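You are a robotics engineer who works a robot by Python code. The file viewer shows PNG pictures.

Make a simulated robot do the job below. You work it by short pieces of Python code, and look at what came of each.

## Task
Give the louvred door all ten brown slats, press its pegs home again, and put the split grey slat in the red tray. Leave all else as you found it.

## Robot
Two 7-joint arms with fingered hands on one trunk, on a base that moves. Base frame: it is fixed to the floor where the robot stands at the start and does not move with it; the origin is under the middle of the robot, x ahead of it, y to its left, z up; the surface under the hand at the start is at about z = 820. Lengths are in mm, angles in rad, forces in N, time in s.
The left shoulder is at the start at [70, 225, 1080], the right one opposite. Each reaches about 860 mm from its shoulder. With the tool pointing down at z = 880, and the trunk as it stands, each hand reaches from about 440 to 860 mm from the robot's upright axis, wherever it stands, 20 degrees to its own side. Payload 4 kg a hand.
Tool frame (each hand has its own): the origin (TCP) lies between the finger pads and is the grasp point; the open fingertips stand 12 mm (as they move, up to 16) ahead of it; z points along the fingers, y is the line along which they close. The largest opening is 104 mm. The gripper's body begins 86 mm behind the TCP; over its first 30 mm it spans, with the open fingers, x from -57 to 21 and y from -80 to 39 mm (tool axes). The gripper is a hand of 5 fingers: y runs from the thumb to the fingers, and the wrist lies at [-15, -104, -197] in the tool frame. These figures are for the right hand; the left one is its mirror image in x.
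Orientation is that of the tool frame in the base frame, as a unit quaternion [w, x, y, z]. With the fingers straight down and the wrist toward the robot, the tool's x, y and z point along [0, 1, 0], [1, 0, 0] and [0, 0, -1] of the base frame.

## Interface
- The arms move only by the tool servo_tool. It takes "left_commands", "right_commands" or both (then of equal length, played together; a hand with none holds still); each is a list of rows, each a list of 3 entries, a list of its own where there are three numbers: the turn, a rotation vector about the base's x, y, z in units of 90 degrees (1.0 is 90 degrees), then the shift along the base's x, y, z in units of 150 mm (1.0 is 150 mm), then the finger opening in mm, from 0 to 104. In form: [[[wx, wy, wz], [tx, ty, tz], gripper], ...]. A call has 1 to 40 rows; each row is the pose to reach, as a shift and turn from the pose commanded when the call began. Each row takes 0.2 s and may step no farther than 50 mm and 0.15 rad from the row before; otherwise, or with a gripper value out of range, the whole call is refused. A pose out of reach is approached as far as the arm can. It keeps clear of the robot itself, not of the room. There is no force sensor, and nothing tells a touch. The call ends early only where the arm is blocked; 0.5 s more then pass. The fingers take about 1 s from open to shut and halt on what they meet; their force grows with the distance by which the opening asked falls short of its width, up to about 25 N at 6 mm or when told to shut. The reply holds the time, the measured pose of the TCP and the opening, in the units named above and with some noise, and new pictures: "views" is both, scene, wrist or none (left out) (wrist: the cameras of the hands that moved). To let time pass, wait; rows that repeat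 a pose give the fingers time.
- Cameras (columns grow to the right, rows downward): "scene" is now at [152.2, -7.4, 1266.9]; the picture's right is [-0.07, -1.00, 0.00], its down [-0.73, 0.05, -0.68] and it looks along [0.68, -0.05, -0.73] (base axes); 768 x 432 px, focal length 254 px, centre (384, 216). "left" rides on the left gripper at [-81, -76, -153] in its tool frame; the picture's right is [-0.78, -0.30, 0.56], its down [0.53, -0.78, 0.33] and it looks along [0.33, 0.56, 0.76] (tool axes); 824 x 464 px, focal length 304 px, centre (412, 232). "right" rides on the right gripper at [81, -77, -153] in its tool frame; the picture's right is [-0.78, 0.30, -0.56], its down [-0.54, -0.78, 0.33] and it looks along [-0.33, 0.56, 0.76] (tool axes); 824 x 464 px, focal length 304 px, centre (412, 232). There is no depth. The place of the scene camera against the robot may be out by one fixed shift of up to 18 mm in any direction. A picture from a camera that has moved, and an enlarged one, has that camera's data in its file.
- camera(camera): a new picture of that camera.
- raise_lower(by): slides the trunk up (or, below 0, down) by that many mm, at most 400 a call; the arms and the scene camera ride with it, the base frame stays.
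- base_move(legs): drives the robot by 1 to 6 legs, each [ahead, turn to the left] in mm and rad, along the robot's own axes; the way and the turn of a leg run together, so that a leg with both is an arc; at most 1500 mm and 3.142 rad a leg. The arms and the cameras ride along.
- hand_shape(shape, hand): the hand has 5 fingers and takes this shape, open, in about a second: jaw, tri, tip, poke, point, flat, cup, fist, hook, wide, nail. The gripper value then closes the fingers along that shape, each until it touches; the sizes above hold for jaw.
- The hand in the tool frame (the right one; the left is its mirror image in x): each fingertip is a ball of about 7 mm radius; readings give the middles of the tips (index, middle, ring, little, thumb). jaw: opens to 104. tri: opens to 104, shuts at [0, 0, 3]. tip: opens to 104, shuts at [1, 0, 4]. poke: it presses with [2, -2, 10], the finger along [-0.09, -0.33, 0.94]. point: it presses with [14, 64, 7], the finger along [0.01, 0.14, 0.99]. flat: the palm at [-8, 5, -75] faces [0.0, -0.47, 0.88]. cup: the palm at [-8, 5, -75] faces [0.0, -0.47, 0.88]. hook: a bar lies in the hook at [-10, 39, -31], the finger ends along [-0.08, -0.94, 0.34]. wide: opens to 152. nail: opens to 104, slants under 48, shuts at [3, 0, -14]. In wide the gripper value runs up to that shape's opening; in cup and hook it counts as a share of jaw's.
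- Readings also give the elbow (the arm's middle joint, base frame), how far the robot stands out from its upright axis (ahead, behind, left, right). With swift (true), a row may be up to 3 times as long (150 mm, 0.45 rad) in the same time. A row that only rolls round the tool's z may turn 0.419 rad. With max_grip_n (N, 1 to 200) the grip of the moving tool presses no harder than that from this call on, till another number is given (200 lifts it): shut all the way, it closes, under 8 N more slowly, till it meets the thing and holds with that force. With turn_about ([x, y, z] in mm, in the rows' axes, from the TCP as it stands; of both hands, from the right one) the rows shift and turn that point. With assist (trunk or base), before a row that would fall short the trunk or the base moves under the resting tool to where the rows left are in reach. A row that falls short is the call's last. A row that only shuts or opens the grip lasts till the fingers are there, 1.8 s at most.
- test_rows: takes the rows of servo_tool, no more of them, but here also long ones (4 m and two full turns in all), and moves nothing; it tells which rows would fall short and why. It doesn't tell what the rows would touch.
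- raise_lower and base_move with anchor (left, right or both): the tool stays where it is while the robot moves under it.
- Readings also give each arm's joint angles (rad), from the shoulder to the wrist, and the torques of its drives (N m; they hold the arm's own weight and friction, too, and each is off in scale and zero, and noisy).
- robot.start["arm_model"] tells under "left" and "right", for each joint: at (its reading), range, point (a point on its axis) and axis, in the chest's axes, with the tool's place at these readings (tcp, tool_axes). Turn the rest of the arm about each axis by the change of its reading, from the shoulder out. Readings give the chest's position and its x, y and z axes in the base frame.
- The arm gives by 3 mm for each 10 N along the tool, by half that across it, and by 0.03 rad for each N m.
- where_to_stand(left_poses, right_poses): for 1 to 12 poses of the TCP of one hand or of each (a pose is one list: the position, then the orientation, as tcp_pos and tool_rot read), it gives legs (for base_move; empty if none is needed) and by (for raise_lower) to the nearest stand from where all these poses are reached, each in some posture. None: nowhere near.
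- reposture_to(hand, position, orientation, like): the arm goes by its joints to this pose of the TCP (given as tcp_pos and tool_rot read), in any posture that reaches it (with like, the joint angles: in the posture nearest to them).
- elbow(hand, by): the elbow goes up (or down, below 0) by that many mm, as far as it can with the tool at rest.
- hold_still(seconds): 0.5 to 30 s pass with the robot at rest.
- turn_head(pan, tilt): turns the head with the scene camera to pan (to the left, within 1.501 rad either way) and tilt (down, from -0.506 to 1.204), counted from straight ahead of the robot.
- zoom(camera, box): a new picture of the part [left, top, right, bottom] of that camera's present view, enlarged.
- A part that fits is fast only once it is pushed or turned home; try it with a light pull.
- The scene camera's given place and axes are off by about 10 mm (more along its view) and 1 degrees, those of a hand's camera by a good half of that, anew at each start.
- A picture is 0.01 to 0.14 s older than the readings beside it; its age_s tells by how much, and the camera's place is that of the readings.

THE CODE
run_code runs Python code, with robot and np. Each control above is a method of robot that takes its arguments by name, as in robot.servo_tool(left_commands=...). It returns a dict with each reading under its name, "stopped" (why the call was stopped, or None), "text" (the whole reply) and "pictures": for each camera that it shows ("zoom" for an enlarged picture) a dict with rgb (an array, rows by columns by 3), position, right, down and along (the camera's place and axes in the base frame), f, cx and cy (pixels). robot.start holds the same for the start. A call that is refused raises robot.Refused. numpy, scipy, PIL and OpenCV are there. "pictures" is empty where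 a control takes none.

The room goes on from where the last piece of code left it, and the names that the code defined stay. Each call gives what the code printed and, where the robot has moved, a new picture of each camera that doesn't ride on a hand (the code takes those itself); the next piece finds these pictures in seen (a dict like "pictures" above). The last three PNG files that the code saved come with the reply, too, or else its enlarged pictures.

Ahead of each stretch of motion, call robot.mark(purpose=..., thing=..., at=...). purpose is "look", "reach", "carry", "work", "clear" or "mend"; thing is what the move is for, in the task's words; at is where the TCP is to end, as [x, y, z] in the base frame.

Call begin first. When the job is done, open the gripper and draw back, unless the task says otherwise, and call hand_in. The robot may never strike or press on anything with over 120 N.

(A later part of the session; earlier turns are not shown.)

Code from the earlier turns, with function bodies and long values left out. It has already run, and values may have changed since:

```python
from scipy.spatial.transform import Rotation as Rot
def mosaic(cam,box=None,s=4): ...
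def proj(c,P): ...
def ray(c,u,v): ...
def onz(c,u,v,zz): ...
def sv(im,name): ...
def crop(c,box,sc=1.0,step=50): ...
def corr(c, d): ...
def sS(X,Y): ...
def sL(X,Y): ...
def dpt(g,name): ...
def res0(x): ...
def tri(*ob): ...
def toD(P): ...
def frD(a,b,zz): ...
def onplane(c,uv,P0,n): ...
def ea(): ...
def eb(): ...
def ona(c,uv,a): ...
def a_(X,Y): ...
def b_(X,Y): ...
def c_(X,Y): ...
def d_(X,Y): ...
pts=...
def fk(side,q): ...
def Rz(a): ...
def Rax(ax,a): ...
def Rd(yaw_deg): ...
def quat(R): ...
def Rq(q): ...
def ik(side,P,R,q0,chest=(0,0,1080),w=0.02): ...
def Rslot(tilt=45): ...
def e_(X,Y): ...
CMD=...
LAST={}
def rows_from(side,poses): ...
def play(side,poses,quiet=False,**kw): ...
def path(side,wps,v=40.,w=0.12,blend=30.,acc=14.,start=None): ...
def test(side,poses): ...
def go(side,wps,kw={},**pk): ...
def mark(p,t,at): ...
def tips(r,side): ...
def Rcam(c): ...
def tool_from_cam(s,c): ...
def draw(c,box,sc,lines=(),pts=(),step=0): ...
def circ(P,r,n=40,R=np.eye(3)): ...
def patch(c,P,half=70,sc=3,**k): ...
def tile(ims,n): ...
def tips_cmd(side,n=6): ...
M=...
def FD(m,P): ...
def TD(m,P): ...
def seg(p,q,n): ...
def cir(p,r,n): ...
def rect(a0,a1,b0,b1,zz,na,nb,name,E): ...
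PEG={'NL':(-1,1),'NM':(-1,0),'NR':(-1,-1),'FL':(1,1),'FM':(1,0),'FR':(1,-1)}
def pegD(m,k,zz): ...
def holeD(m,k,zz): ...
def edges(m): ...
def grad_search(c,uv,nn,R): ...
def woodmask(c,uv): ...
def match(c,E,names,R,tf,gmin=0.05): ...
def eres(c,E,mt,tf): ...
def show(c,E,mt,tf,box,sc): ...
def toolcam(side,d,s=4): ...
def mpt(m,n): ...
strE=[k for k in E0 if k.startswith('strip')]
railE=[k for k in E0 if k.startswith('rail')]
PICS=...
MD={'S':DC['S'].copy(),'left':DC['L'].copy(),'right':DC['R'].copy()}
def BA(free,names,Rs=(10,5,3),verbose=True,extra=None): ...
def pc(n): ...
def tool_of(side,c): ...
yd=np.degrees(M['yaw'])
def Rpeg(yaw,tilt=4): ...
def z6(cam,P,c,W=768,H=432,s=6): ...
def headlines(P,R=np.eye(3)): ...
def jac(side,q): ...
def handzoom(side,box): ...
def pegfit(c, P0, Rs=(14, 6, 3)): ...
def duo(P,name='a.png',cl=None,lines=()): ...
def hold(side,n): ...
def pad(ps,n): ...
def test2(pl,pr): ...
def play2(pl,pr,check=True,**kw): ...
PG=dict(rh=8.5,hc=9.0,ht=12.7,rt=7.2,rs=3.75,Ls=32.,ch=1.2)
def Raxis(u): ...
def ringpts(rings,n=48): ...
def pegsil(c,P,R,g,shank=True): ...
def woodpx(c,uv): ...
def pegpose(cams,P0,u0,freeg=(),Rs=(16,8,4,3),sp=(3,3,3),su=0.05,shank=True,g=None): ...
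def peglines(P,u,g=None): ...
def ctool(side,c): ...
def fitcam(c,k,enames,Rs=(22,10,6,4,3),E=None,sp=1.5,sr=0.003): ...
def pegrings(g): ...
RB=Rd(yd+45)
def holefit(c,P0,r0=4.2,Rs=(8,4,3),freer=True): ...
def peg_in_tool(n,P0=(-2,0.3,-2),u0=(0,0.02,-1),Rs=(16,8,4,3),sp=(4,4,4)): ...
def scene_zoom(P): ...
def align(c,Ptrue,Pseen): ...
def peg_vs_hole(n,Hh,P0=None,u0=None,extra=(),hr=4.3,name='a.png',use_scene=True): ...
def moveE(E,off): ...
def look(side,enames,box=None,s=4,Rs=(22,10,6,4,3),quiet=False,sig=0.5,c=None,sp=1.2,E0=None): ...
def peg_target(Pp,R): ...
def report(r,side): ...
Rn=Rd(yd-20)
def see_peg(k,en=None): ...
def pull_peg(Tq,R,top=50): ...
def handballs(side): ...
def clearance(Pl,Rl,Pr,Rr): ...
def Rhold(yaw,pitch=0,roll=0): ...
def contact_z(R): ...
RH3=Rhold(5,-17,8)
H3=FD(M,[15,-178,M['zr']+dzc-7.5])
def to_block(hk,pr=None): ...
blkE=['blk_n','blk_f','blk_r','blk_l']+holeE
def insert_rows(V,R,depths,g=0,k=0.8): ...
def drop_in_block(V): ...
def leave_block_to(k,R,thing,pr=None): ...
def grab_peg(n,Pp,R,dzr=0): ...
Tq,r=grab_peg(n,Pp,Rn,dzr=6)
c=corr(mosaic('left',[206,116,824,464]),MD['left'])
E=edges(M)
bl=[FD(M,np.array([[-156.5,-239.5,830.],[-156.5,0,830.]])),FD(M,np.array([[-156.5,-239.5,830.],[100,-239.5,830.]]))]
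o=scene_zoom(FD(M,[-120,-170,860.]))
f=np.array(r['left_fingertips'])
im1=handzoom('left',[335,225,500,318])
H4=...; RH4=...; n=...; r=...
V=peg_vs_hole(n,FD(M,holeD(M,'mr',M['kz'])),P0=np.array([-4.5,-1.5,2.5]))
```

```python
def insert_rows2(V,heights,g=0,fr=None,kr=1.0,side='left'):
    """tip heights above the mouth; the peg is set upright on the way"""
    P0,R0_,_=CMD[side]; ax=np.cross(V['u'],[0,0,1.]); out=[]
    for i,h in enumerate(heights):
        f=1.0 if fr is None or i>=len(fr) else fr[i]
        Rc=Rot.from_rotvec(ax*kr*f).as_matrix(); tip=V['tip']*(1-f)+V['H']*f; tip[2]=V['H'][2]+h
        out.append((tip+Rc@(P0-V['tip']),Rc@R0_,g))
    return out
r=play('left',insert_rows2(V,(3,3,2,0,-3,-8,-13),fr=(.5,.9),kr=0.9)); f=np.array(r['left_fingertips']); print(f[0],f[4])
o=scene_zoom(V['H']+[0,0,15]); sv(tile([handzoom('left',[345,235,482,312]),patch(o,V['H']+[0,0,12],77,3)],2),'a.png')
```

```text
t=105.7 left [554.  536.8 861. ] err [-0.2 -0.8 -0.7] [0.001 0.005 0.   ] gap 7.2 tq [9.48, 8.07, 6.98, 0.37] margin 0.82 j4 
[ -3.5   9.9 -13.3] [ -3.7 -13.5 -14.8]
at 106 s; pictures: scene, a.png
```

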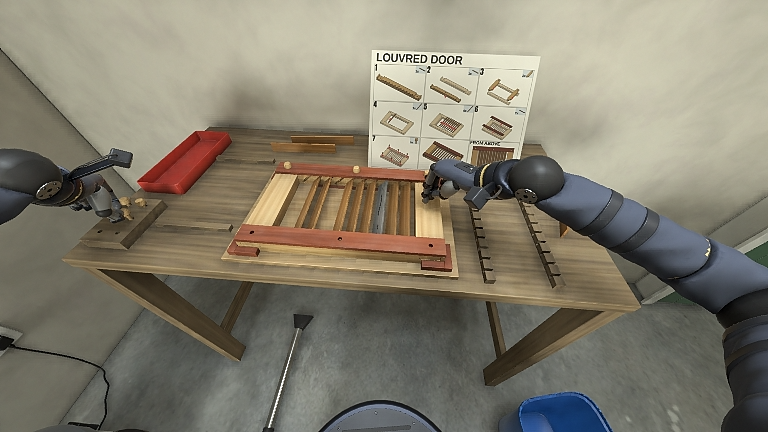

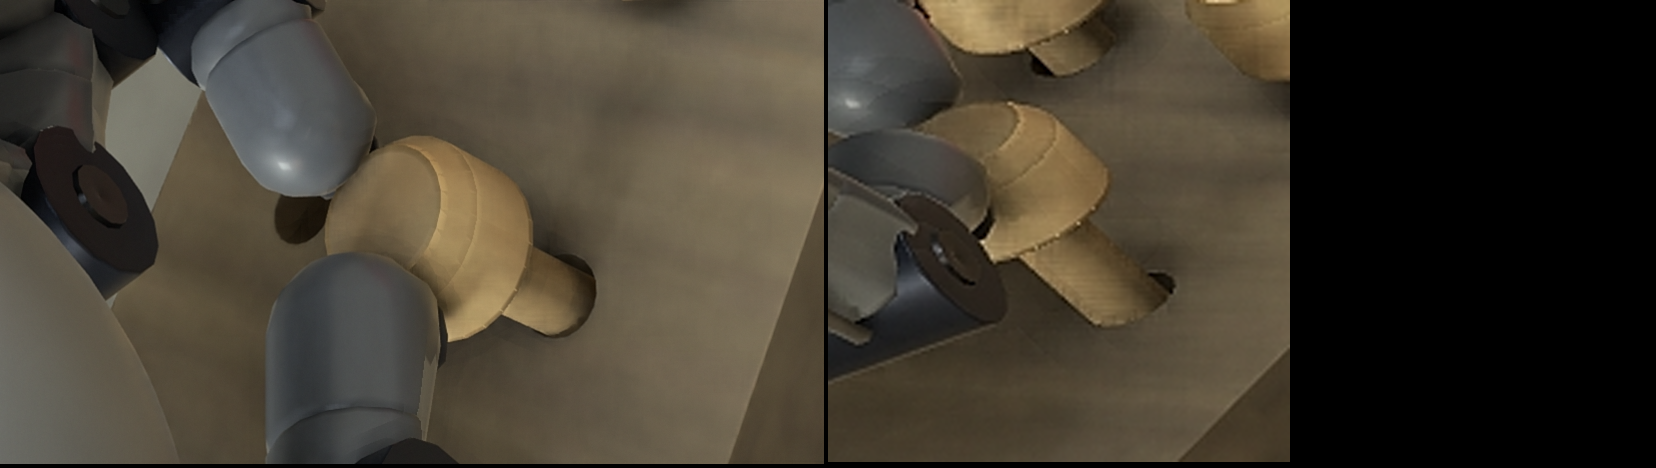

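```python
def leave_block_to(k,R,thing,pr=None):
    Pc=CMD['left'][0].copy(); Rc=CMD['left'][1].copy(); Tq=peg_target(FD(M,pegD(M,k,M['zt'])),R); y1=np.degrees(np.arctan2(R[1,1],R[0,1]))
    mark('clear','peg in the block',Pc+[0,0,32]); play('left',[(Pc,Rc,28)],quiet=True)
    mid=Pc*.5+Tq*.5; mid[2]=918
    pl=path('left',[(Pc+[0,0,34],Rc,28,16),(mid,Rd((y1+yd+45)/2),28),(Tq+[0,0,42],R,27),(Tq+[0,0,20],R,27,12)],v=44,blend=25)
    mark('reach',thing,Tq)
    if pr is None: pr=hold('right',1)
    pr=hold('right',max(0,len(pl)-len(pr)))+pr
    print('clearance',min(clearance(a[0],a[1],b[0],b[1]) for a,b in zip(pad(pl,len(pr)),pr)))
    return play2(pl,pr)
Pc,Rc,_=CMD['left']
r=play('left',[(Pc-[0,0,dz],Rc,0) for dz in (4.5,8)])
RFR=Rd(yd-58)
r=leave_block_to('FR',RFR,'far right peg',path('right',[(H4+[0,0,12],RH4,0,8),(H4,RH4,0,5)]))
if r:
    n,Pp=see_peg('FR',[k for k in strE+railE if not k.startswith('stripN')])
    sv(patch(pc(n),Pp+[0,0,16],240,1,lines=peglines(Pp,[0,0,1])[:3]),'a.png')
```

```text
t=106.5 left [552.7 537.5 853.5] err [-1.5 -0.1 -0.2] [0.001 0.005 0.   ] gap 7.3 tq [9.85, 8.1, 6.8, 0.28] margin 0.82 j4 
clearance 41.351550605150265
t=113.5 left [ 656.  -152.1  880.5] err [ 0.8  0.7 -0.5] [-0.002 -0.002 -0.001] gap 27.7 tq [18.68, -1.58, 4.25, 1.68] margin 0.22 j2 
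t=113.5 right [ 547.6 -132.9  870.6] err [ 0.9 -0.3 12.2] [ 0.001 -0.028 -0.   ] gap 0.0 tq [1.62, 5.17, -2.16, -0.1] margin 0.39 j7 
l21 d-md [0.587 0.732 0.906 0.    0.    0.   ] n 60 inl 59 {'railL': [0.0, 0.0, -0.0], 'railR': [0.0, -0.1, 0.3], 'stripF': [-0.0, -0.0, -0.3]}
   tool [ 654.467 -152.371  881.379] -cmd [-0.755  0.428  0.393] [-0.001 -0.005 -0.006]
peg FR [ -0.26   -0.323 865.985] (59, 0.6271186440677966)
at 114 s; pictures: scene, a.png
```

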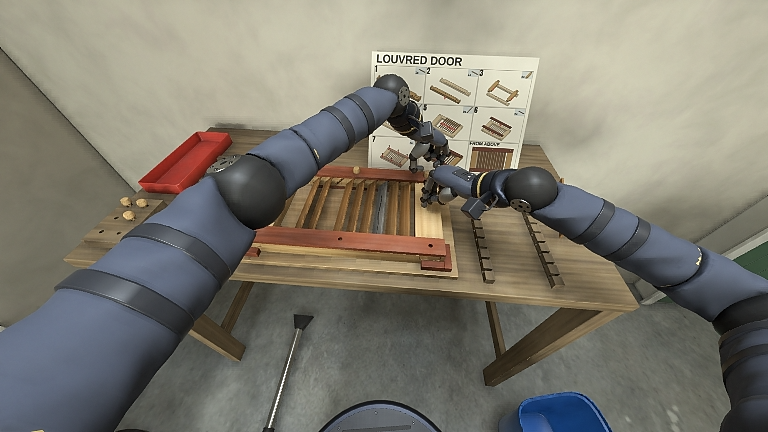

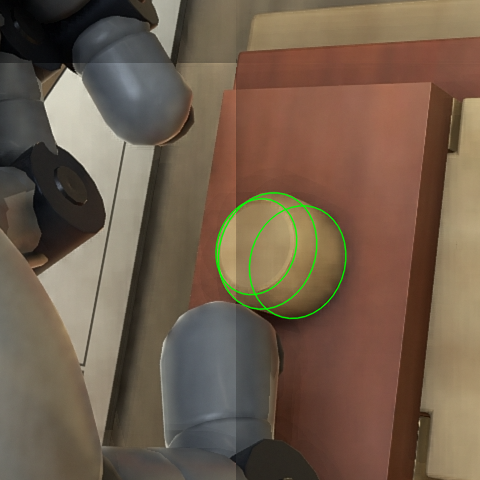

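```python
def pull_peg(Tq,R):
    r=play('left',[(Tq+[0,0,dz],R,0) for dz in (3,10,18,27,36,44,50,53)]); f=np.array(r['left_fingertips']); print('tips',f[0],f[4]); return r
Tq,r=grab_peg(n,Pp,RFR)
f=np.array(r['left_fingertips']); im0=handzoom('left',[335,225,500,318])
if 24<f[0,1]-f[4,1]<31.5:
    mark('work','far right peg',Tq+[0,0,53]); r=pull_peg(Tq,RFR)
sv(tile([im0[:,150:650],handzoom('left',[335,225,500,318])[:,150:650]],2),'a.png')
```

```text
t=115.8 left [ 655.5 -151.4  861.2] err [-0.   2.   2.2] [-0.003 -0.007 -0.003] gap 11.5 tq [17.7, -1.68, 3.35, 1.12] margin 0.22 j2 
tips [ -3.   11.8 -14.4] [ -3.5 -14.2 -14.7]
t=118.1 left [ 655.7 -154.3  915.5] err [ 0.2 -0.9  1.5] [-0.001 -0.004 -0.003] gap 7.1 tq [19.16, -0.31, 3.89, 0.74] margin 0.22 j2 
tips [ -3.3  10.8 -12.1] [ -2.6 -15.3 -12.8]
at 118 s; pictures: scene, a.png
```

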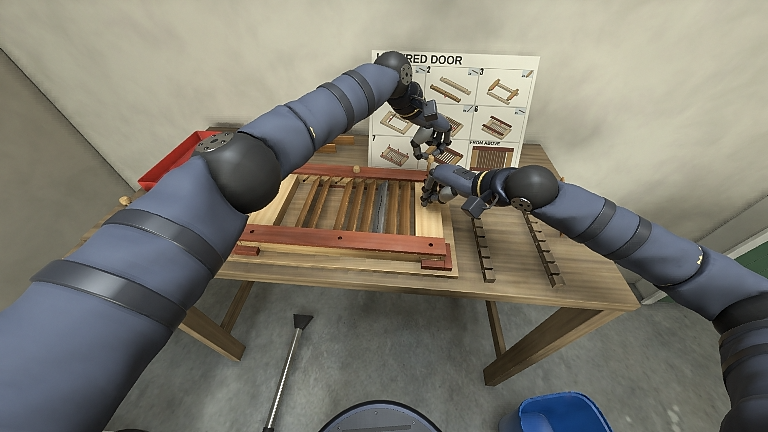

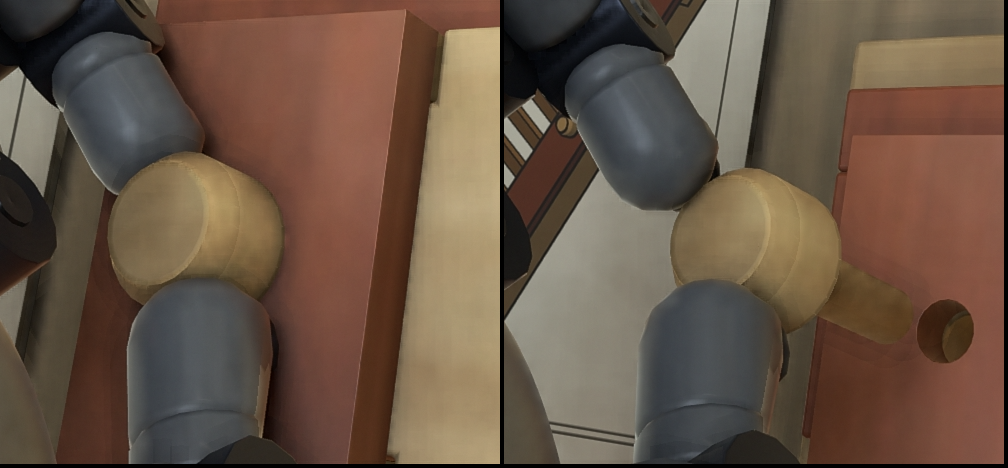

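```python
def quick_peg():
    p=robot.zoom(camera='left',box=[330,215,536,331])['pictures']['zoom']; c=dict(f=p['f'],cx=p['cx'],cy=p['cy'],rgb=np.asarray(p['rgb']).astype(np.uint8)); ct=ctool('left',c)
    best=None
    for z0 in (-5,-2.5,0,2.5):
        Pk,uk,_,q=pegpose([ct],[-3.7,-1.3,z0],[0,0.02,-1],su=0.04,sp=(1.2,1.2,3),Rs=(10,5,3))
        if best is None or q[0]*q[1]>best[0]: best=(q[0]*q[1],Pk,uk,q)
    print('in tool',best[1:]); return best[1],best[2]
Pk,uk=quick_peg(); tipk=Pk-uk*PG['Ls']; print(tipk)
qr_now=np.array(LAST['right_joint angles'])
for k,b in (('FM',-126),('FL',55)):
  for ly in (-20,-35):
    Rl=Rd(yd+ly); T=peg_target(FD(M,pegD(M,k,M['zt'])),Rl)
    for cnd in ((25,0,8),(30,10,8),(40,5,8)):
        Rr=Rhold(*cnd); H=FD(M,[M['pa'],b,875.]); q,e,mg=ik('right',H,Rr,qr_now)
        print(k,ly,cnd,round(min(clearance(T+[0,0,dz],Rl,H,Rr) for dz in(0,25,50))),'%.1f %.2f j%d'%(e,mg.min(),mg.argmin()+1))
```

```text
in tool (array([-4.687, -1.314,  3.262]), array([-0.015,  0.056, -0.998]), (77, 0.948051948051948))
[-4.219 -3.009 33.611]
FM -20 (25, 0, 8) -4 0.1 0.33 j7
FM -20 (30, 10, 8) 25 0.0 0.29 j7
FM -20 (40, 5, 8) 34 10.2 0.00 j7
FM -35 (25, 0, 8) 25 0.1 0.33 j7
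FM -35 (30, 10, 8) 52 0.0 0.29 j7
FM -35 (40, 5, 8) 57 10.2 0.00 j7
FL -20 (25, 0, 8) -4 0.0 0.45 j7
FL -20 (30, 10, 8) 26 0.0 0.53 j7
FL -20 (40, 5, 8) 35 0.0 0.04 j7
FL -35 (25, 0, 8) 26 0.0 0.45 j7
FL -35 (30, 10, 8) 53 0.0 0.53 j7
FL -35 (40, 5, 8) 57 0.0 0.04 j7
at 118 s; pictures: 530_zoom.png
```

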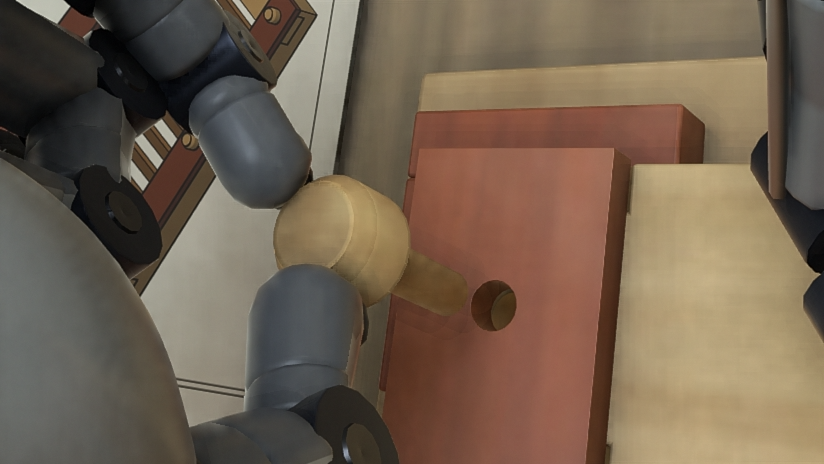

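```python
def to_block(hk,tipk,uk):
    Hh=FD(M,holeD(M,hk,M['kz'])); Rb=Rot.from_rotvec(np.cross(RB@uk,[0,0,1.])*0.8).as_matrix()@RB
    Tb=Hh+[0,0,9]-Rb@tipk-[1.8,-0.4,-0.4]; P0=CMD['left'][0]; y0_=np.degrees(np.arctan2(CMD['left'][1][1,1],CMD['left'][1][0,1]))
    mid=P0*.55+Tb*.45; mid[2]=935
    pl=path('left',[(mid,Rd(y0_*.55+(yd+45)*.45),0),(Tb+[0,0,32],Rb,0),(Tb,Rb,0,12)],v=44,blend=22)
    return pl,Tb,Hh
RH5=Rhold(30,8,6); dzc5,low=contact_z(RH5); print(dzc5,low)
H5=FD(M,[M['pa']-2,-120,M['zt']+dzc5-10.5])
pl,Tb,Hh=to_block('ml',tipk,uk)
pr=hold('right',5)+path('right',[(H4+[0,0,42],RH4,0),(H5+[0,0,30],RH5,0),(H5+[0,0,21],RH5,0,12)],v=30,blend=12)
print(min(clearance(a[0],a[1],b[0],b[1]) for a,b in zip(pad(pl,25),pad(pr,25))))
mark('carry','far right peg',Tb-[0,0,30])
r=play2(pl,pr)
if r:
    n=look('left',blkE,[250,190,640,464])
    Pk,uk=quick_peg()
    V=peg_vs_hole(n,Hh,P0=Pk,u0=uk); print(TD(M,V['H'])-holeD(M,'ml',0))
```

```text
13.238635804592464 [ 6.398 -8.135 -4.739]
47.05891791606098
t=123.6 left [559.9 576.6 884.9] err [ 0.1  1.3 -0.1] [-0.001 -0.001 -0.004] gap 6.8 tq [10.55, -0.94, 7.12, -0.02] margin 0.90 j3 
t=123.6 right [660.4 -91.3 888.7] err [ 1.5  0.8 -1. ] [ 0.003 -0.     0.   ] gap 0.0 tq [15.86, 0.95, 5.5, 1.94] margin 0.18 j7 
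l22 d-md [ 0.253  0.21   1.179  0.    -0.001 -0.   ] n 110 inl 90 {}
   tool [560.707 575.455 884.786] -cmd [ 0.888  0.179 -0.194] [ 0.002 -0.003 -0.007]
in tool (array([-4.575, -1.081,  2.874]), array([-0.034,  0.06 , -0.998]), (71, 0.9014084507042254))
tip-hole [-1.184  1.256  9.537] axis [ 0.023 -0.009  1.   ] in tool [-4.534 -1.038  2.946] [-0.033  0.061 -0.998] (121, 0.8181818181818182) hole r 4.37 q 1.00 ('scene q 1.00', array([0.062, 0.086, 0.   ]))
[ -0.002  -0.016 841.924]
at 124 s; pictures: scene, a.png
```

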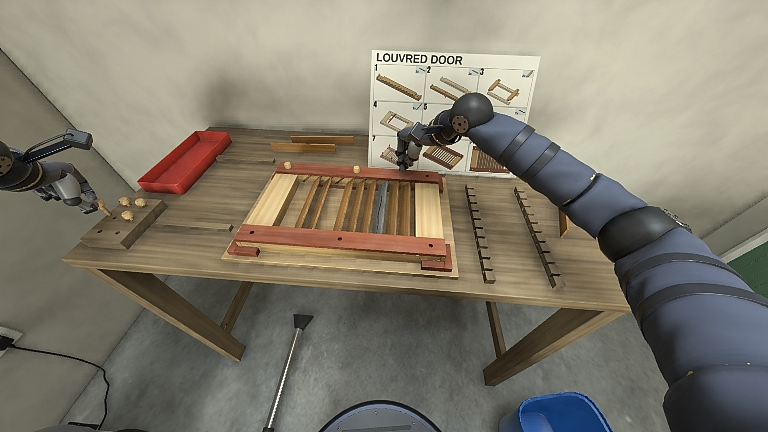

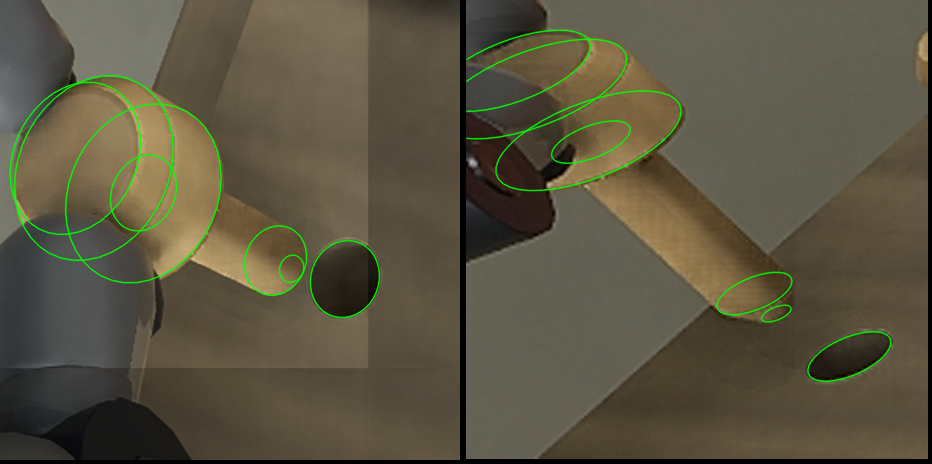

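```python
def drop_in_block(V):
    h=V['tip'][2]-V['H'][2]
    r=play('left',insert_rows2(V,(max(3,h*0.6),2,-1,-6,-12,-17.5,-20.5),fr=(.7,),kr=0.8))
    return r['left_tcp_pos'][2]-CMD['left'][0][2]<3.2
RF=Rd(yd-28)
if drop_in_block(V):
    im0=handzoom('left',[335,225,500,318])
    r=leave_block_to('FM',RF,'far middle peg',path('right',[(H5+[0,0,10],RH5,0,8),(H5,RH5,0,5)]))
    if r:
        n,Pp=see_peg('FM',[k for k in strE+railE if not k.startswith('stripN')])
        sv(tile([im0[:,150:650],patch(pc(n),Pp+[0,0,16],232,1,lines=peglines(Pp,[0,0,1])[:3])],2),'a.png')
```

```text
t=125.2 left [560.2 574.3 855.7] err [-0.2  0.1  0.8] [-0.001  0.003 -0.004] gap 6.9 tq [9.57, -0.4, 6.62, -0.21] margin 0.88 j3 
clearance 26.353152912067188
t=131.7 left [680.7  29.4 881.9] err [0.3 1.3 0.9] [-0.004 -0.     0.   ] gap 27.0 tq [18.35, -0.69, 6.63, -0.63] margin 0.76 j2 
t=131.7 right [661.  -92.1 878.2] err [ 2.1 -0.   9.5] [ 0.001 -0.017  0.001] gap 0.0 tq [8.08, 1.1, 0.57, 0.89] margin 0.18 j7 
l23 d-md [-0.172 -0.357  1.144  0.001  0.    -0.002] n 81 inl 76 {'railL': [0.0, 0.0, -0.0], 'railR': [-0.0, 0.0, 0.2], 'stripF': [-0.2, 0.0, -0.5]}
   tool [680.708  29.026 882.044] -cmd [0.329 0.938 1.059] [-0.006  0.001  0.   ]
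peg FM [  0.404   0.309 865.985] (57, 0.8070175438596491)
at 132 s; pictures: scene, a.png
```

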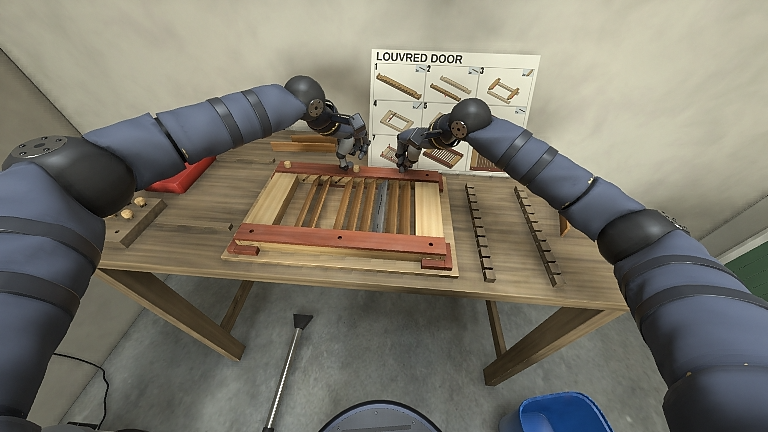

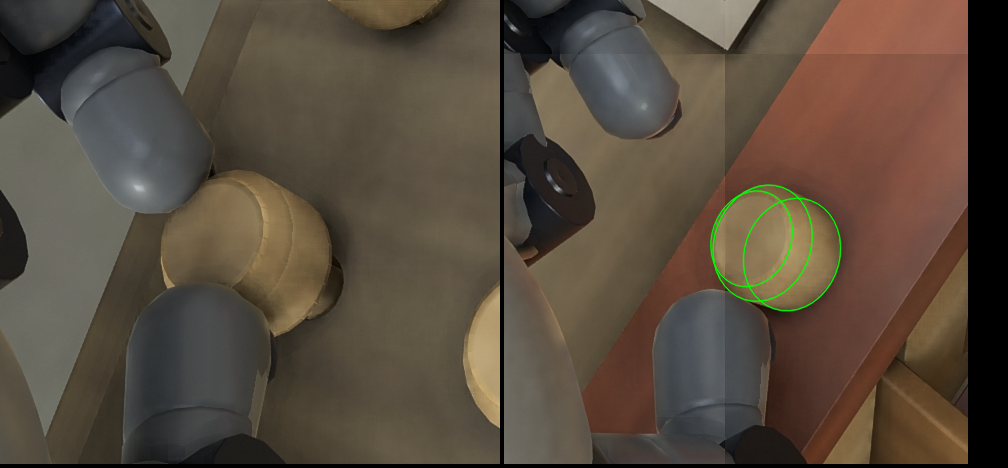

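```python
def grab_peg(n,Pp,R,dzr=0):
    Pt,Rt=PICS[n]['tool']; off=Pt-CMD['left'][0]
    Tq=peg_target(Pp,R)-off*[0.8,0.8,0.5]
    z0=CMD['left'][0][2]-Tq[2]
    ps=[(Tq+[0,0,dz],R,27) for dz in (z0*0.7,z0*0.35,2,-1.5)]+[(Tq+[0,0,-2.7],R,0)]*5
    if dzr:
        Pr,Rr,gr=CMD['right']; r=play2(ps,[(Pr-[0,0,dzr*t],Rr,gr) for t in (.4,.8,1)],max_grip_n=25)
    else: r=play('left',ps,max_grip_n=25)
    f=np.array(r['left_fingertips']); print('tips',f[0],f[4])
    return Tq,r
def pull_and_carry(n,Pp,R,thing,hk,pr_fn,dzr=0):
    Tq,r=grab_peg(n,Pp,R,dzr); f=np.array(r['left_fingertips'])
    if not 24<f[0,1]-f[4,1]<31.5: return None
    mark('work',thing,Tq+[0,0,53]); r=pull_peg(Tq,R); f=np.array(r['left_fingertips'])
    sv(handzoom('left',[335,225,500,318])[:,150:650],'b.png')
    if f[0,1]-f[4,1]<22: print('lost'); return None
    Pk,uk=quick_peg(); pl,Tb,Hh=to_block(hk,Pk-uk*PG['Ls'],uk); pr=pr_fn()
    print('clearance',min(clearance(a[0],a[1],b[0],b[1]) for a,b in zip(pad(pl,30),pad(pr,30))))
    mark('carry',thing,Tb-[0,0,30]); r=play2(pl,pr)
    if not r: return None
    n=look('left',blkE,[250,190,640,464]); Pk,uk=quick_peg()
    V=peg_vs_hole(n,Hh,P0=Pk,u0=uk); print(TD(M,V['H'])-holeD(M,hk,0)); return V
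H6=FD(M,[M['pa']-2,58,M['zt']+dzc5-11.5])
V=pull_and_carry(n,Pp,RF,'far middle peg','nr',lambda:hold('right',4)+path('right',[(H5+[0,0,30],RH5,0),(H6+[0,0,31],RH5,0),(H6+[0,0,22],RH5,0,12)],v=30,blend=12),dzr=3)
```

```text
t=134.0 left [679.9  28.  861.4] err [-0.7  0.4  3.6] [-0.006 -0.001  0.   ] gap 10.8 tq [16.5, 0.17, 5.08, -0.33] margin 0.76 j2 
t=134.0 right [659.8 -91.7 879.6] err [ 0.9  0.4 13.9] [ 0.    -0.022  0.002] gap 0.0 tq [5.81, 1.6, -0.33, 0.19] margin 0.17 j7 
tips [ -2.   11.7 -13. ] [ -1.1 -15.9 -14.5]
t=136.8 left [680.7  27.4 914.8] err [ 0.1 -0.2  1.3] [-0.004 -0.     0.   ] gap 9.1 tq [18.48, -0.66, 6.59, -0.98] margin 0.75 j2 
tips [ -2.4  11.5 -12.9] [ -2.9 -15.4 -13.9]
in tool (array([-4.887, -0.575,  2.387]), array([-0.007,  0.006, -1.   ]), (87, 0.9310344827586207))
clearance 43.004073111846395
t=141.4 left [514.3 540.3 885.4] err [ 0.8 -0.5  1.3] [ 0.003 -0.005 -0.001] gap 9.1 tq [8.74, -1.29, 6.93, -0.26] margin 0.75 j4 
t=141.4 right [685.5  85.7 888.9] err [ 1.3  1.6 -0.8] [-0.001 -0.     0.   ] gap 0.0 tq [17.75, -1.23, 4.78, 2.05] margin 0.33 j7 
l24 d-md [-0.92   0.066 -0.146 -0.    -0.002  0.   ] n 55 inl 38 {}
   tool [516.047 540.103 885.774] -cmd [ 2.532 -0.734  1.687] [ 0.002 -0.005 -0.004]
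in tool (array([-5.615, -0.245,  2.277]), array([ 0.041,  0.066, -0.997]), (92, 0.8695652173913043))
tip-hole [ 0.912 -2.889 11.255] axis [0.019 0.073 0.997] in tool [-5.595 -0.181  2.321] [ 0.041  0.068 -0.997] (179, 0.8435754189944135) hole r 4.34 q 0.79 ('scene q 0.97', array([-0.013,  0.208,  0.   ]))
[  0.047  -0.018 841.924]
at 141 s; pictures: scene, b.png, a.png
```

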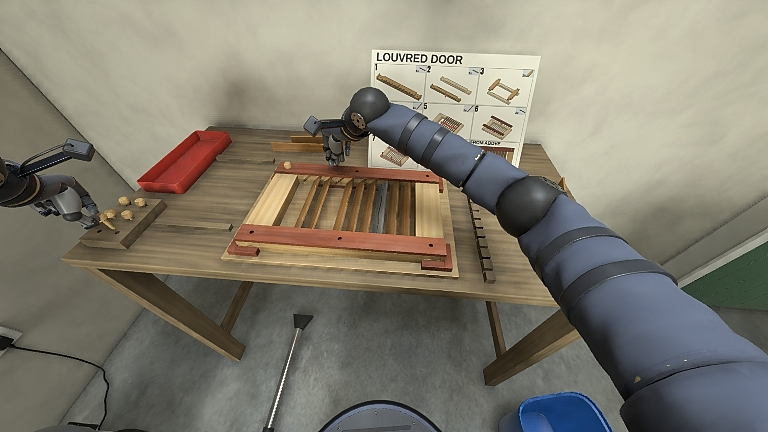

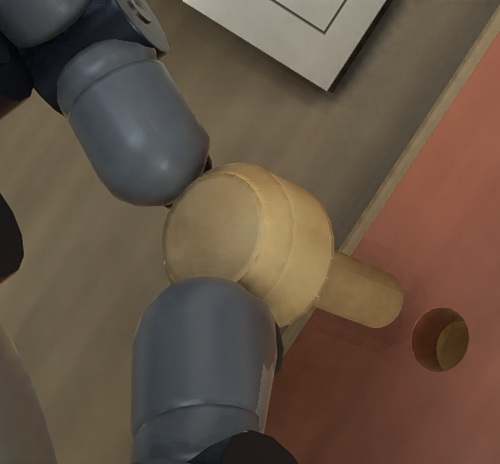

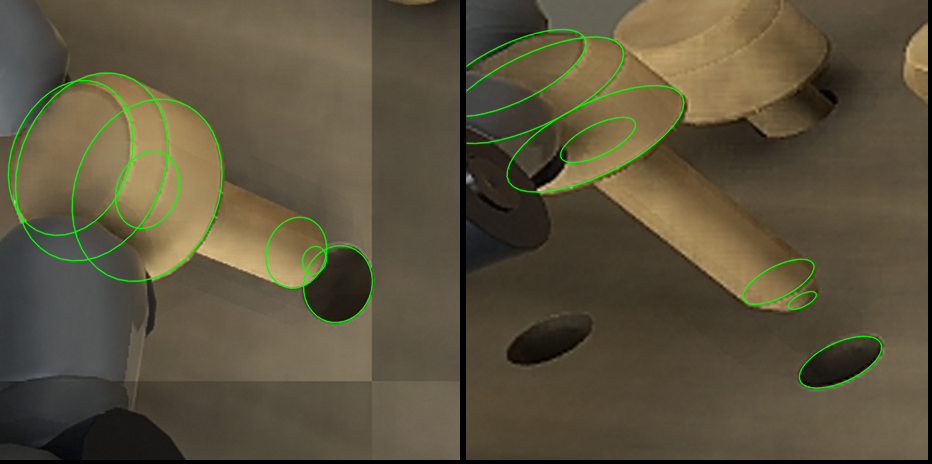

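```python
if drop_in_block(V):
    im0=handzoom('left',[335,225,500,318])
    r=leave_block_to('FL',RF,'far left peg',path('right',[(H6+[0,0,10],RH5,0,8),(H6,RH5,0,5)]))
    if r:
        n,Pp=see_peg('FL',[k for k in strE+railE if not k.startswith('stripN')])
        sv(tile([im0[:,150:650],patch(pc(n),Pp+[0,0,16],232,1,lines=peglines(Pp,[0,0,1])[:3])],2),'a.png')
```

```text
t=143.1 left [512.1 542.7 852.6] err [-0.   0.8 -0. ] [-0.004  0.002 -0.002] gap 9.1 tq [7.67, -0.88, 6.58, -0.09] margin 0.72 j4 
clearance 29.69339411255055
t=149.0 left [706.9 210.  880.1] err [ 0.9  2.5 -0.9] [ 0.003 -0.001  0.001] gap 29.0 tq [18.03, -0.48, 6.37, -0.48] margin 1.00 j3 
t=149.0 right [686.   83.9 879. ] err [ 1.8 -0.2 11.3] [ 0.003 -0.017  0.003] gap 0.0 tq [7.87, -1.34, -0.31, 0.65] margin 0.33 j7 
l25 d-md [-2.375 -0.382 -0.795 -0.    -0.001 -0.002] n 76 inl 65 {'railL': [0.0, -0.2, 0.2], 'railR': [-0.0, -0.0, -0.0], 'stripF': [-0.2, 0.0, -0.5]}
   tool [706.21  209.883 881.675] -cmd [0.167 2.362 0.69 ] [ 0.001 -0.002 -0.   ]
peg FL [  0.244   0.425 865.985] (62, 0.7741935483870968)
at 149 s; pictures: scene, a.png
```

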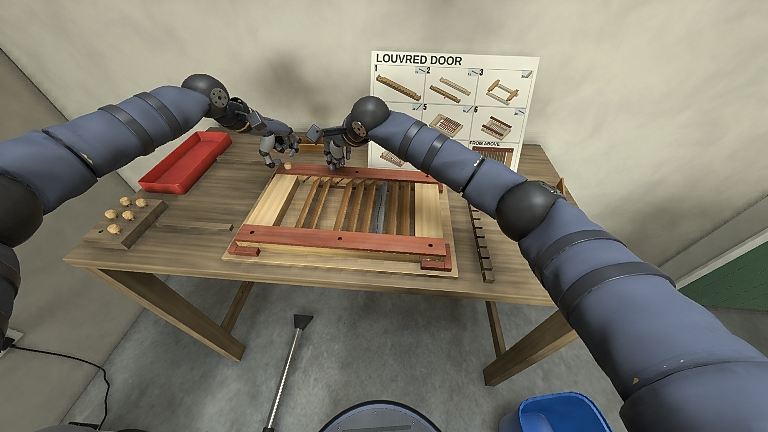

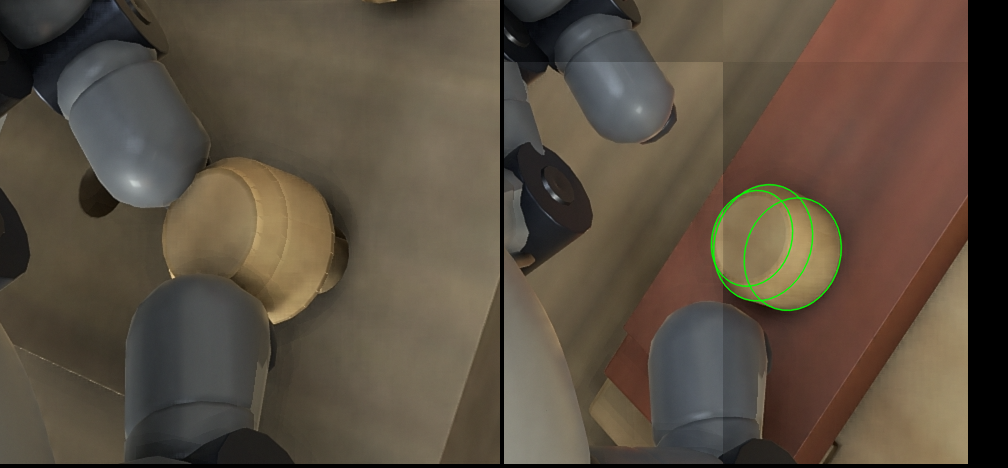

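```python
PARK=(np.array([520.,-300.,965.]),Rd(35))
V=pull_and_carry(n,Pp,RF,'far left peg','nl',lambda:hold('right',3)+path('right',[(H6+[0,-5,45],RH5,0),(PARK[0],PARK[1],30)],v=40,blend=25),dzr=1)
```

```text
t=151.3 left [706.4 206.2 861.3] err [0.2 0.2 3.4] [ 0.     0.    -0.001] gap 13.3 tq [16.34, 0.29, 5.31, -0.02] margin 1.00 j3 
t=151.3 right [685.7  83.9 879. ] err [ 1.5 -0.2 12.3] [ 0.001 -0.018  0.002] gap 0.0 tq [7.0, -1.44, -0.06, 0.47] margin 0.33 j7 
tips [ -2.9  10.7 -14.5] [ -2.2 -16.4 -15. ]
t=153.8 left [707.9 205.9 913.9] err [ 1.7 -0.1  0.3] [ 0.     0.    -0.001] gap 7.9 tq [17.94, 0.08, 6.01, -0.19] margin 0.99 j3 
tips [ -3.   11.2 -11.9] [ -2.8 -14.6 -15.7]
in tool (array([-2.335, -1.134, -1.782]), array([ 0.022,  0.088, -0.996]), (87, 0.7471264367816092))
clearance 43.08793719203018
NOT MOVED right hand would fall short: row 15, 16, 17 (row 15: joint 7 at its end (1 is at the shoulder); short by 9.0 mm and 0.0 rad; another posture of the arm reaches the last pose; with assist the robot looks for a place from which the rows are in reach)
left fingertips at the last pose, as now bent (base frame): [[532.0, 583.0, 893.0], [512.0, 581.0, 939.0], [501.0, 593.0, 946.0], [492.0, 602.0, 951.0], [511.0, 567.0, 894.0]]
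right fingertips at the last pose, as now bent (base frame): [[515.0, -296.0, 962.0], [529.0, -309.0, 962.0], [539.0, -320.0, 964.0], [549.0, -332.0, 976.0], [529.0, -296.0, 967.0]]
at 154 s; pictures: scene, b.png
```

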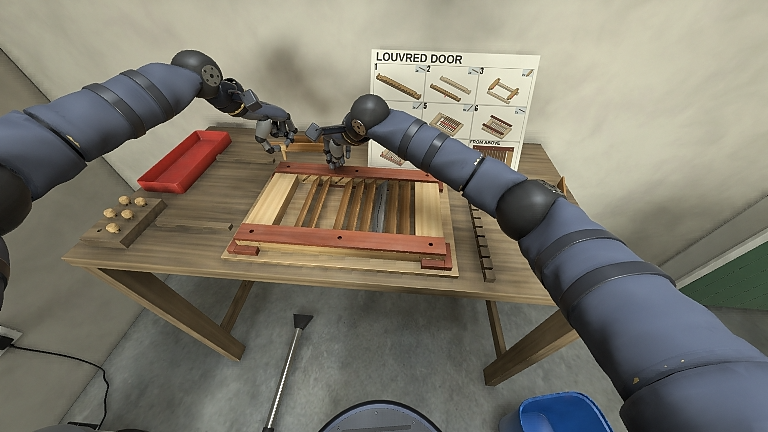

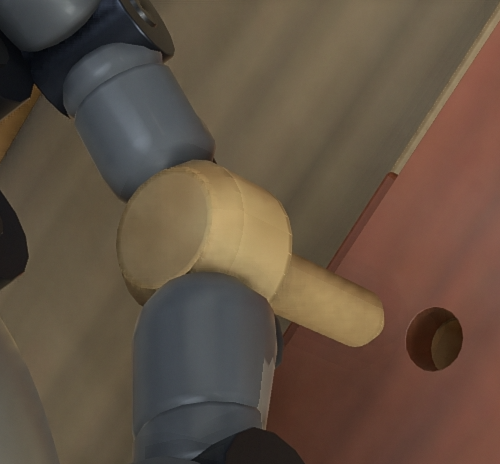

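```python
PARK=(np.array([540.,-290.,965.]),Rd(12))
pl,Tb,Hh=to_block('nl',np.array([-4.2,-2.5,31.]),np.array([0.0,0.04,-1]))
pr=hold('right',3)+path('right',[(H6+[0,-5,45],RH5,0),(PARK[0],PARK[1],30)],v=40,blend=25)
mark('carry','far left peg',Tb-[0,0,30]); r=play2(pl,pr)
if r:
    n=look('left',blkE,[250,190,640,464]); Pk,uk=quick_peg()
    V=peg_vs_hole(n,Hh,P0=Pk,u0=uk); print(TD(M,V['H'])-holeD(M,'nl',0))
```

```text
t=158.2 left [520.1 581.9 882.7] err [-0.2  1.3  0.3] [-0.     0.005  0.001] gap 8.1 tq [8.73, -1.11, 6.96, -0.13] margin 0.87 j4 
t=158.2 right [ 539.3 -290.1  964.7] err [-0.7 -0.1 -0.3] [0.    0.    0.004] gap 28.6 tq [11.24, 2.68, 5.47, 0.32] margin 0.39 j7 
l26 d-md [ 0.162 -0.492  0.367  0.001 -0.    -0.001] n 69 inl 44 {}
   tool [521.638 580.658 882.932] -cmd [1.315 0.045 0.544] [ 0.     0.002 -0.   ]
in tool (array([-3.048, -1.927, -2.939]), array([-0.002,  0.064, -0.998]), (75, 0.8266666666666667))
tip-hole [-2.777 -0.598 14.691] axis [0.041 0.065 0.997] in tool [-2.713 -1.414 -4.042] [ 0.029  0.102 -0.994] (109, 0.7064220183486238) hole r 4.38 q 0.95 ('scene q 1.00', array([0.084, 0.016, 0.   ]))
[  0.102   0.255 841.924]
at 158 s; pictures: scene, a.png
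```

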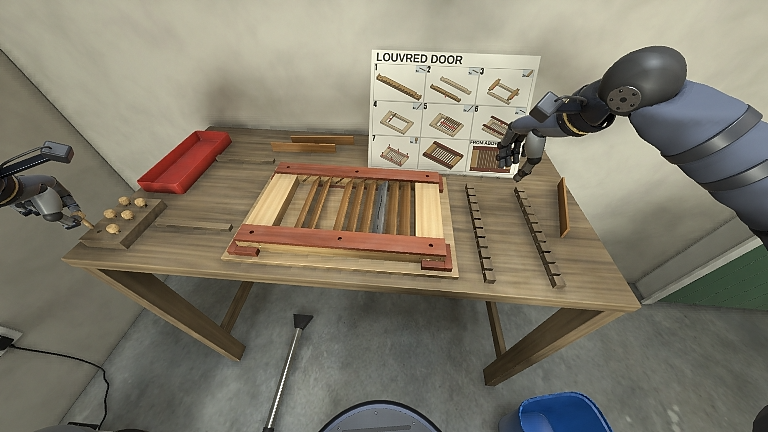

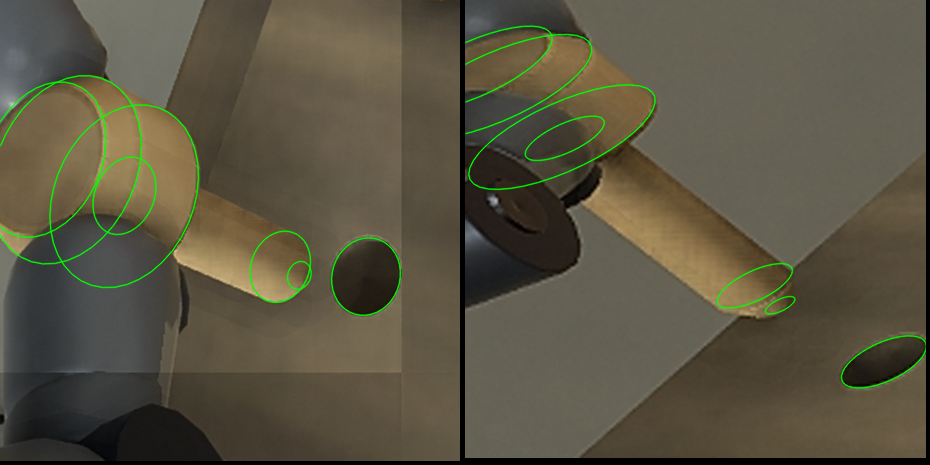

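```python
if drop_in_block(V):
    Pc,Rc,_=CMD['left']; Pc=Pc.copy()
    mark('clear','peg in the block',Pc+[0,0,32]); play('left',[(Pc,Rc,28)],quiet=True)
    RS=Rpeg(yd,2); Ts=FD(M,[-M['pa'],8,867.])
    mid=Pc*.5+Ts*.5; mid[2]=922
    mark('reach','near cover strip',Ts)
    r=go('left',[(Pc+[0,0,36],Rc,28,16),(mid,Rd(yd+22),40),(Ts+[0,0,38],RS,60)],v=44,blend=25)
    r=robot.hand_shape(shape='tri',hand='left'); CMD['left'][2]=104; LAST.update(r)
    def edges2(m):
        E=edges(m); ai=m['W']-m['w']
        for k in PEG: E[('stripN' if k[0]=='N' else 'stripF')+'_h'+k]=cir(pegD(m,k,m['zt']),4.2,16)
        return E
    E2=edges2(M); strH=[k for k in E2 if '_h' in k and k.startswith('strip')]
    ns=look('scene',strE+railE+strH+['blk_f','blk_r','blk_n'],[60,100,500,316],E0=E2,sig=1.0)
    nr=look('right',strE+railE+strH,[0,0,618,464],E0=E2,sig=1.0)
    n=look('left',strE+railE+strH,[206,0,824,464],E0=E2,sig=1.0)
    sv(show(pc(nr),PICS[nr]['E'],PICS[nr]['mt'],lambda P:FD(M,P),[0,0,2472,1856],0.4),'a.png')
```

```text
t=159.9 left [522.6 580.1 848.3] err [0.3 0.2 0.9] [-0.     0.003 -0.001] gap 9.4 tq [8.21, -0.26, 6.77, -0.73] margin 0.83 j4 
t=165.3 left [461.4  65.4 905.7] err [ 0.8 -0.2  0.7] [ 0.001  0.002 -0.002] gap 60.1 tq [13.29, -0.03, 5.37, -1.04] margin 0.26 j4 
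s27 d-md [-0.496 -0.205  0.927  0.001  0.    -0.001] n 375 inl 366 {'railL': [-0.0, 0.1, -0.0], 'railR': [0.0, 0.2, 0.2], 'stripF': [-0.6, -0.6, -0.6], 'stripN': [0.2, -0.3, 0.1]}
r28 d-md [-0.924 -0.559 -0.026  0.002  0.001 -0.001] n 147 inl 133 {'railL': [-0.0, -0.0, -0.0], 'railR': [-0.0, 0.2, 0.2], 'stripF': [-0.3, -0.7, -1.1], 'stripN': [0.5, -0.1, 0.1]}
   tool [ 540.097 -289.882  963.606] -cmd [ 0.097  0.118 -1.394] [-0.001 -0.002  0.003]
l29 d-md [ 0.828 -0.989  0.261 -0.     0.001 -0.001] n 261 inl 227 {'railL': [0.0, 0.6, -0.2], 'railR': [0.0, 0.5, 0.2], 'stripF': [-0.7, -0.4, -1.0], 'stripN': [0.3, 0.1, -0.1]}
   tool [461.58   65.207 905.538] -cmd [ 1.017 -0.38   0.538] [ 0.002  0.003 -0.004]
at 174 s; pictures: scene, a.png
```

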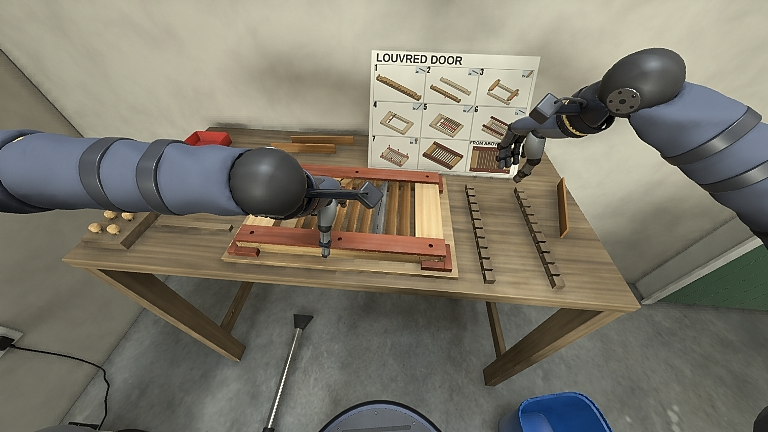

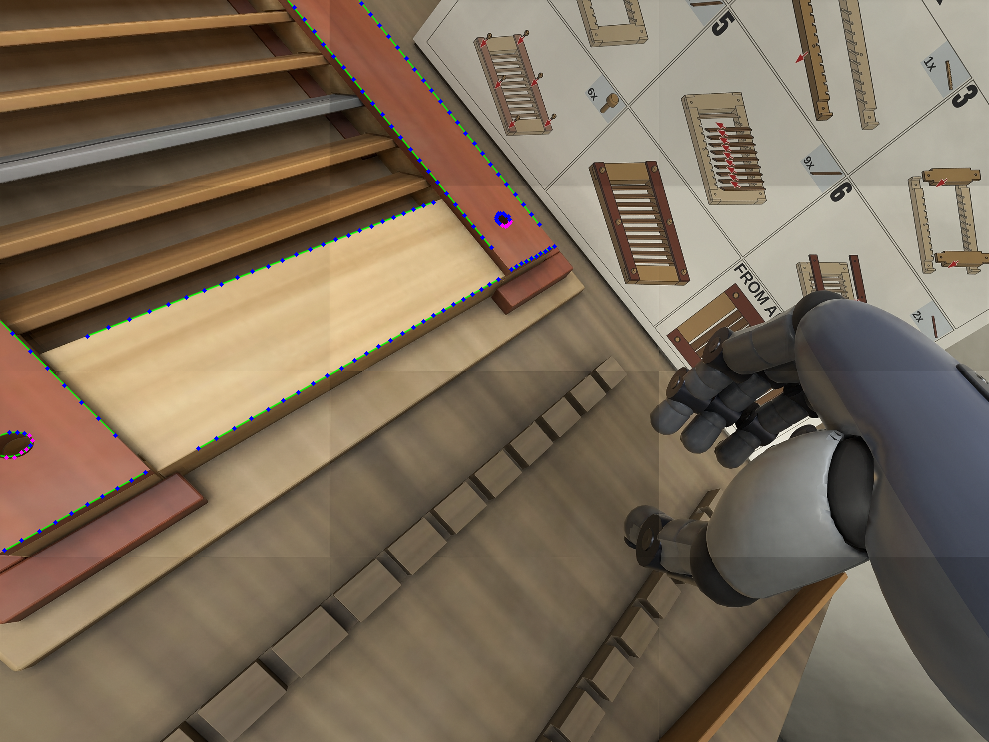

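```python
c=pc('l16')
for nm,(X,Y),zz in [('rest1 fl',(592,715),830),('rest1 nl',(578,765),830),('rest2 fl',(790,5),830),('rest2 nl',(785,36),830),('rest2 nl bottom',(787,69),818.5)]:
    print(nm,TD(M,onz(c,824+2*X,2*Y,zz)))
for nm,a,b in [('tray nl rim',(385,367),a_(102,345)),('tray nr rim',(630,392),a_(325,362)),('tray nr bottom',(655,434),a_(350,413))]:
    P,e=tri((c,(824+2*a[0],2*a[1])),(pc('S0'),b)); print(nm,TD(M,P),e)
cs={'S':pc('S0'),'L':pc('L0'),'R':pc('R0')}
PT={}
for k,v in pts.items():
    P,e=tri(*[(cs[c_],uv) for c_,uv in v]); PT[k]=P; print(k,P,TD(M,P))
print('tray far',TD(M,onz(pc('S0'),*a_(425,58),850)),TD(M,onz(pc('S1'),300+852/1.4,500+37/1.4,850)))
ai=M['W']-M['w']
sl=[FD(M,np.array([[-ai,125.2-29.1*i,857.5],[ai,125.2-29.1*i,857.5]])-[0,0,0]) for i in range(10)]
sv(draw(pc('l29'),[1400,0,3296,1500],0.55,lines=sl),'a.png')
RR=Rpeg(yd+90,2)
def carry_strip_path(Ts,b,start=None):
    Tr=FD(M,[25,b,838.5]); m1=Ts*.72+Tr*.28; m1[2]=905; m2=Tr*.92+Ts*.08; m2[2]=885
    return path('left',[(Ts+[0,0,24],RS,0,10),(m1,Rpeg(yd+14,2),0),(m2,Rpeg(yd+82,2),0),(Tr+[0,0,16],RR,0,16)],v=32,w=0.1,blend=25,acc=9,start=start),Tr
ps,Tr=carry_strip_path(Ts,388,start=(Ts,RS,0)); print(len(ps)); print(test('left',[(Ts,RS,50)]+ps+[(Tr,RR,0)]))
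```

```text
rest1 fl [-64.501 435.896 830.   ]
rest1 nl [-79.485 435.786 830.   ]
rest2 fl [199.383 438.121 830.   ]
rest2 nl [184.99  436.748 830.   ]
rest2 nl bottom [181.679 436.317 818.5  ]
tray nl rim [ 33.747 549.973 849.566] [array([ 3.4, -1.1]), array([-1.7, -0. ])]
tray nr rim [ 34.64  446.563 846.574] [array([ 4.3, -4.1]), array([-1.4,  0.8])]
tray nr bottom [ 29.14  444.554 821.725] [array([-2.2,  2. ]), array([ 0.8, -0.4])]
A_bl [852.119 293.371 821.085] [245.005 288.927 821.085]
A_br [835.885  96.031 818.456] [256.874  91.277 818.456]
A_tl [855.399 293.893 848.478] [248.177 289.908 848.478]
A_tr [837.925  95.901 847.386] [258.912  91.437 847.386]
B_br [882.472  40.632 818.213] [310.835  43.032 818.213]
B_tl [892.914 240.17  847.029] [292.921 242.039 847.029]
B_tr [883.489  40.313 846.973] [311.887  42.861 846.973]
blk_t [618.414 496.728 841.666] [-15.139 457.147 841.666]
blk_b [618.256 496.053 818.526] [-15.2   456.457 818.526]
h_fr [597.576 525.063 841.817] [-39.779 482.246 841.817]
r1_fl [566.803 483.864 828.556] [-64.409 437.105 828.556]
r1_nl [551.938 486.246 828.142] [-79.461 437.359 828.142]
r2_fr [800.948 275.028 828.228] [196.946 263.525 828.228]
r2_nr [786.813 276.661 828.398] [182.722 263.14  828.398]
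tray far [292.047 553.413 850.   ] [290.769 447.299 850.   ]
23
every row is in reach
left fingertips at the last pose, as now bent (base frame): [[666.0, 479.0, 838.0], [648.0, 483.0, 837.0], [622.0, 416.0, 894.0], [611.0, 418.0, 901.0], [640.0, 364.0, 835.0]]
at 176 s; pictures: scene, a.png
```

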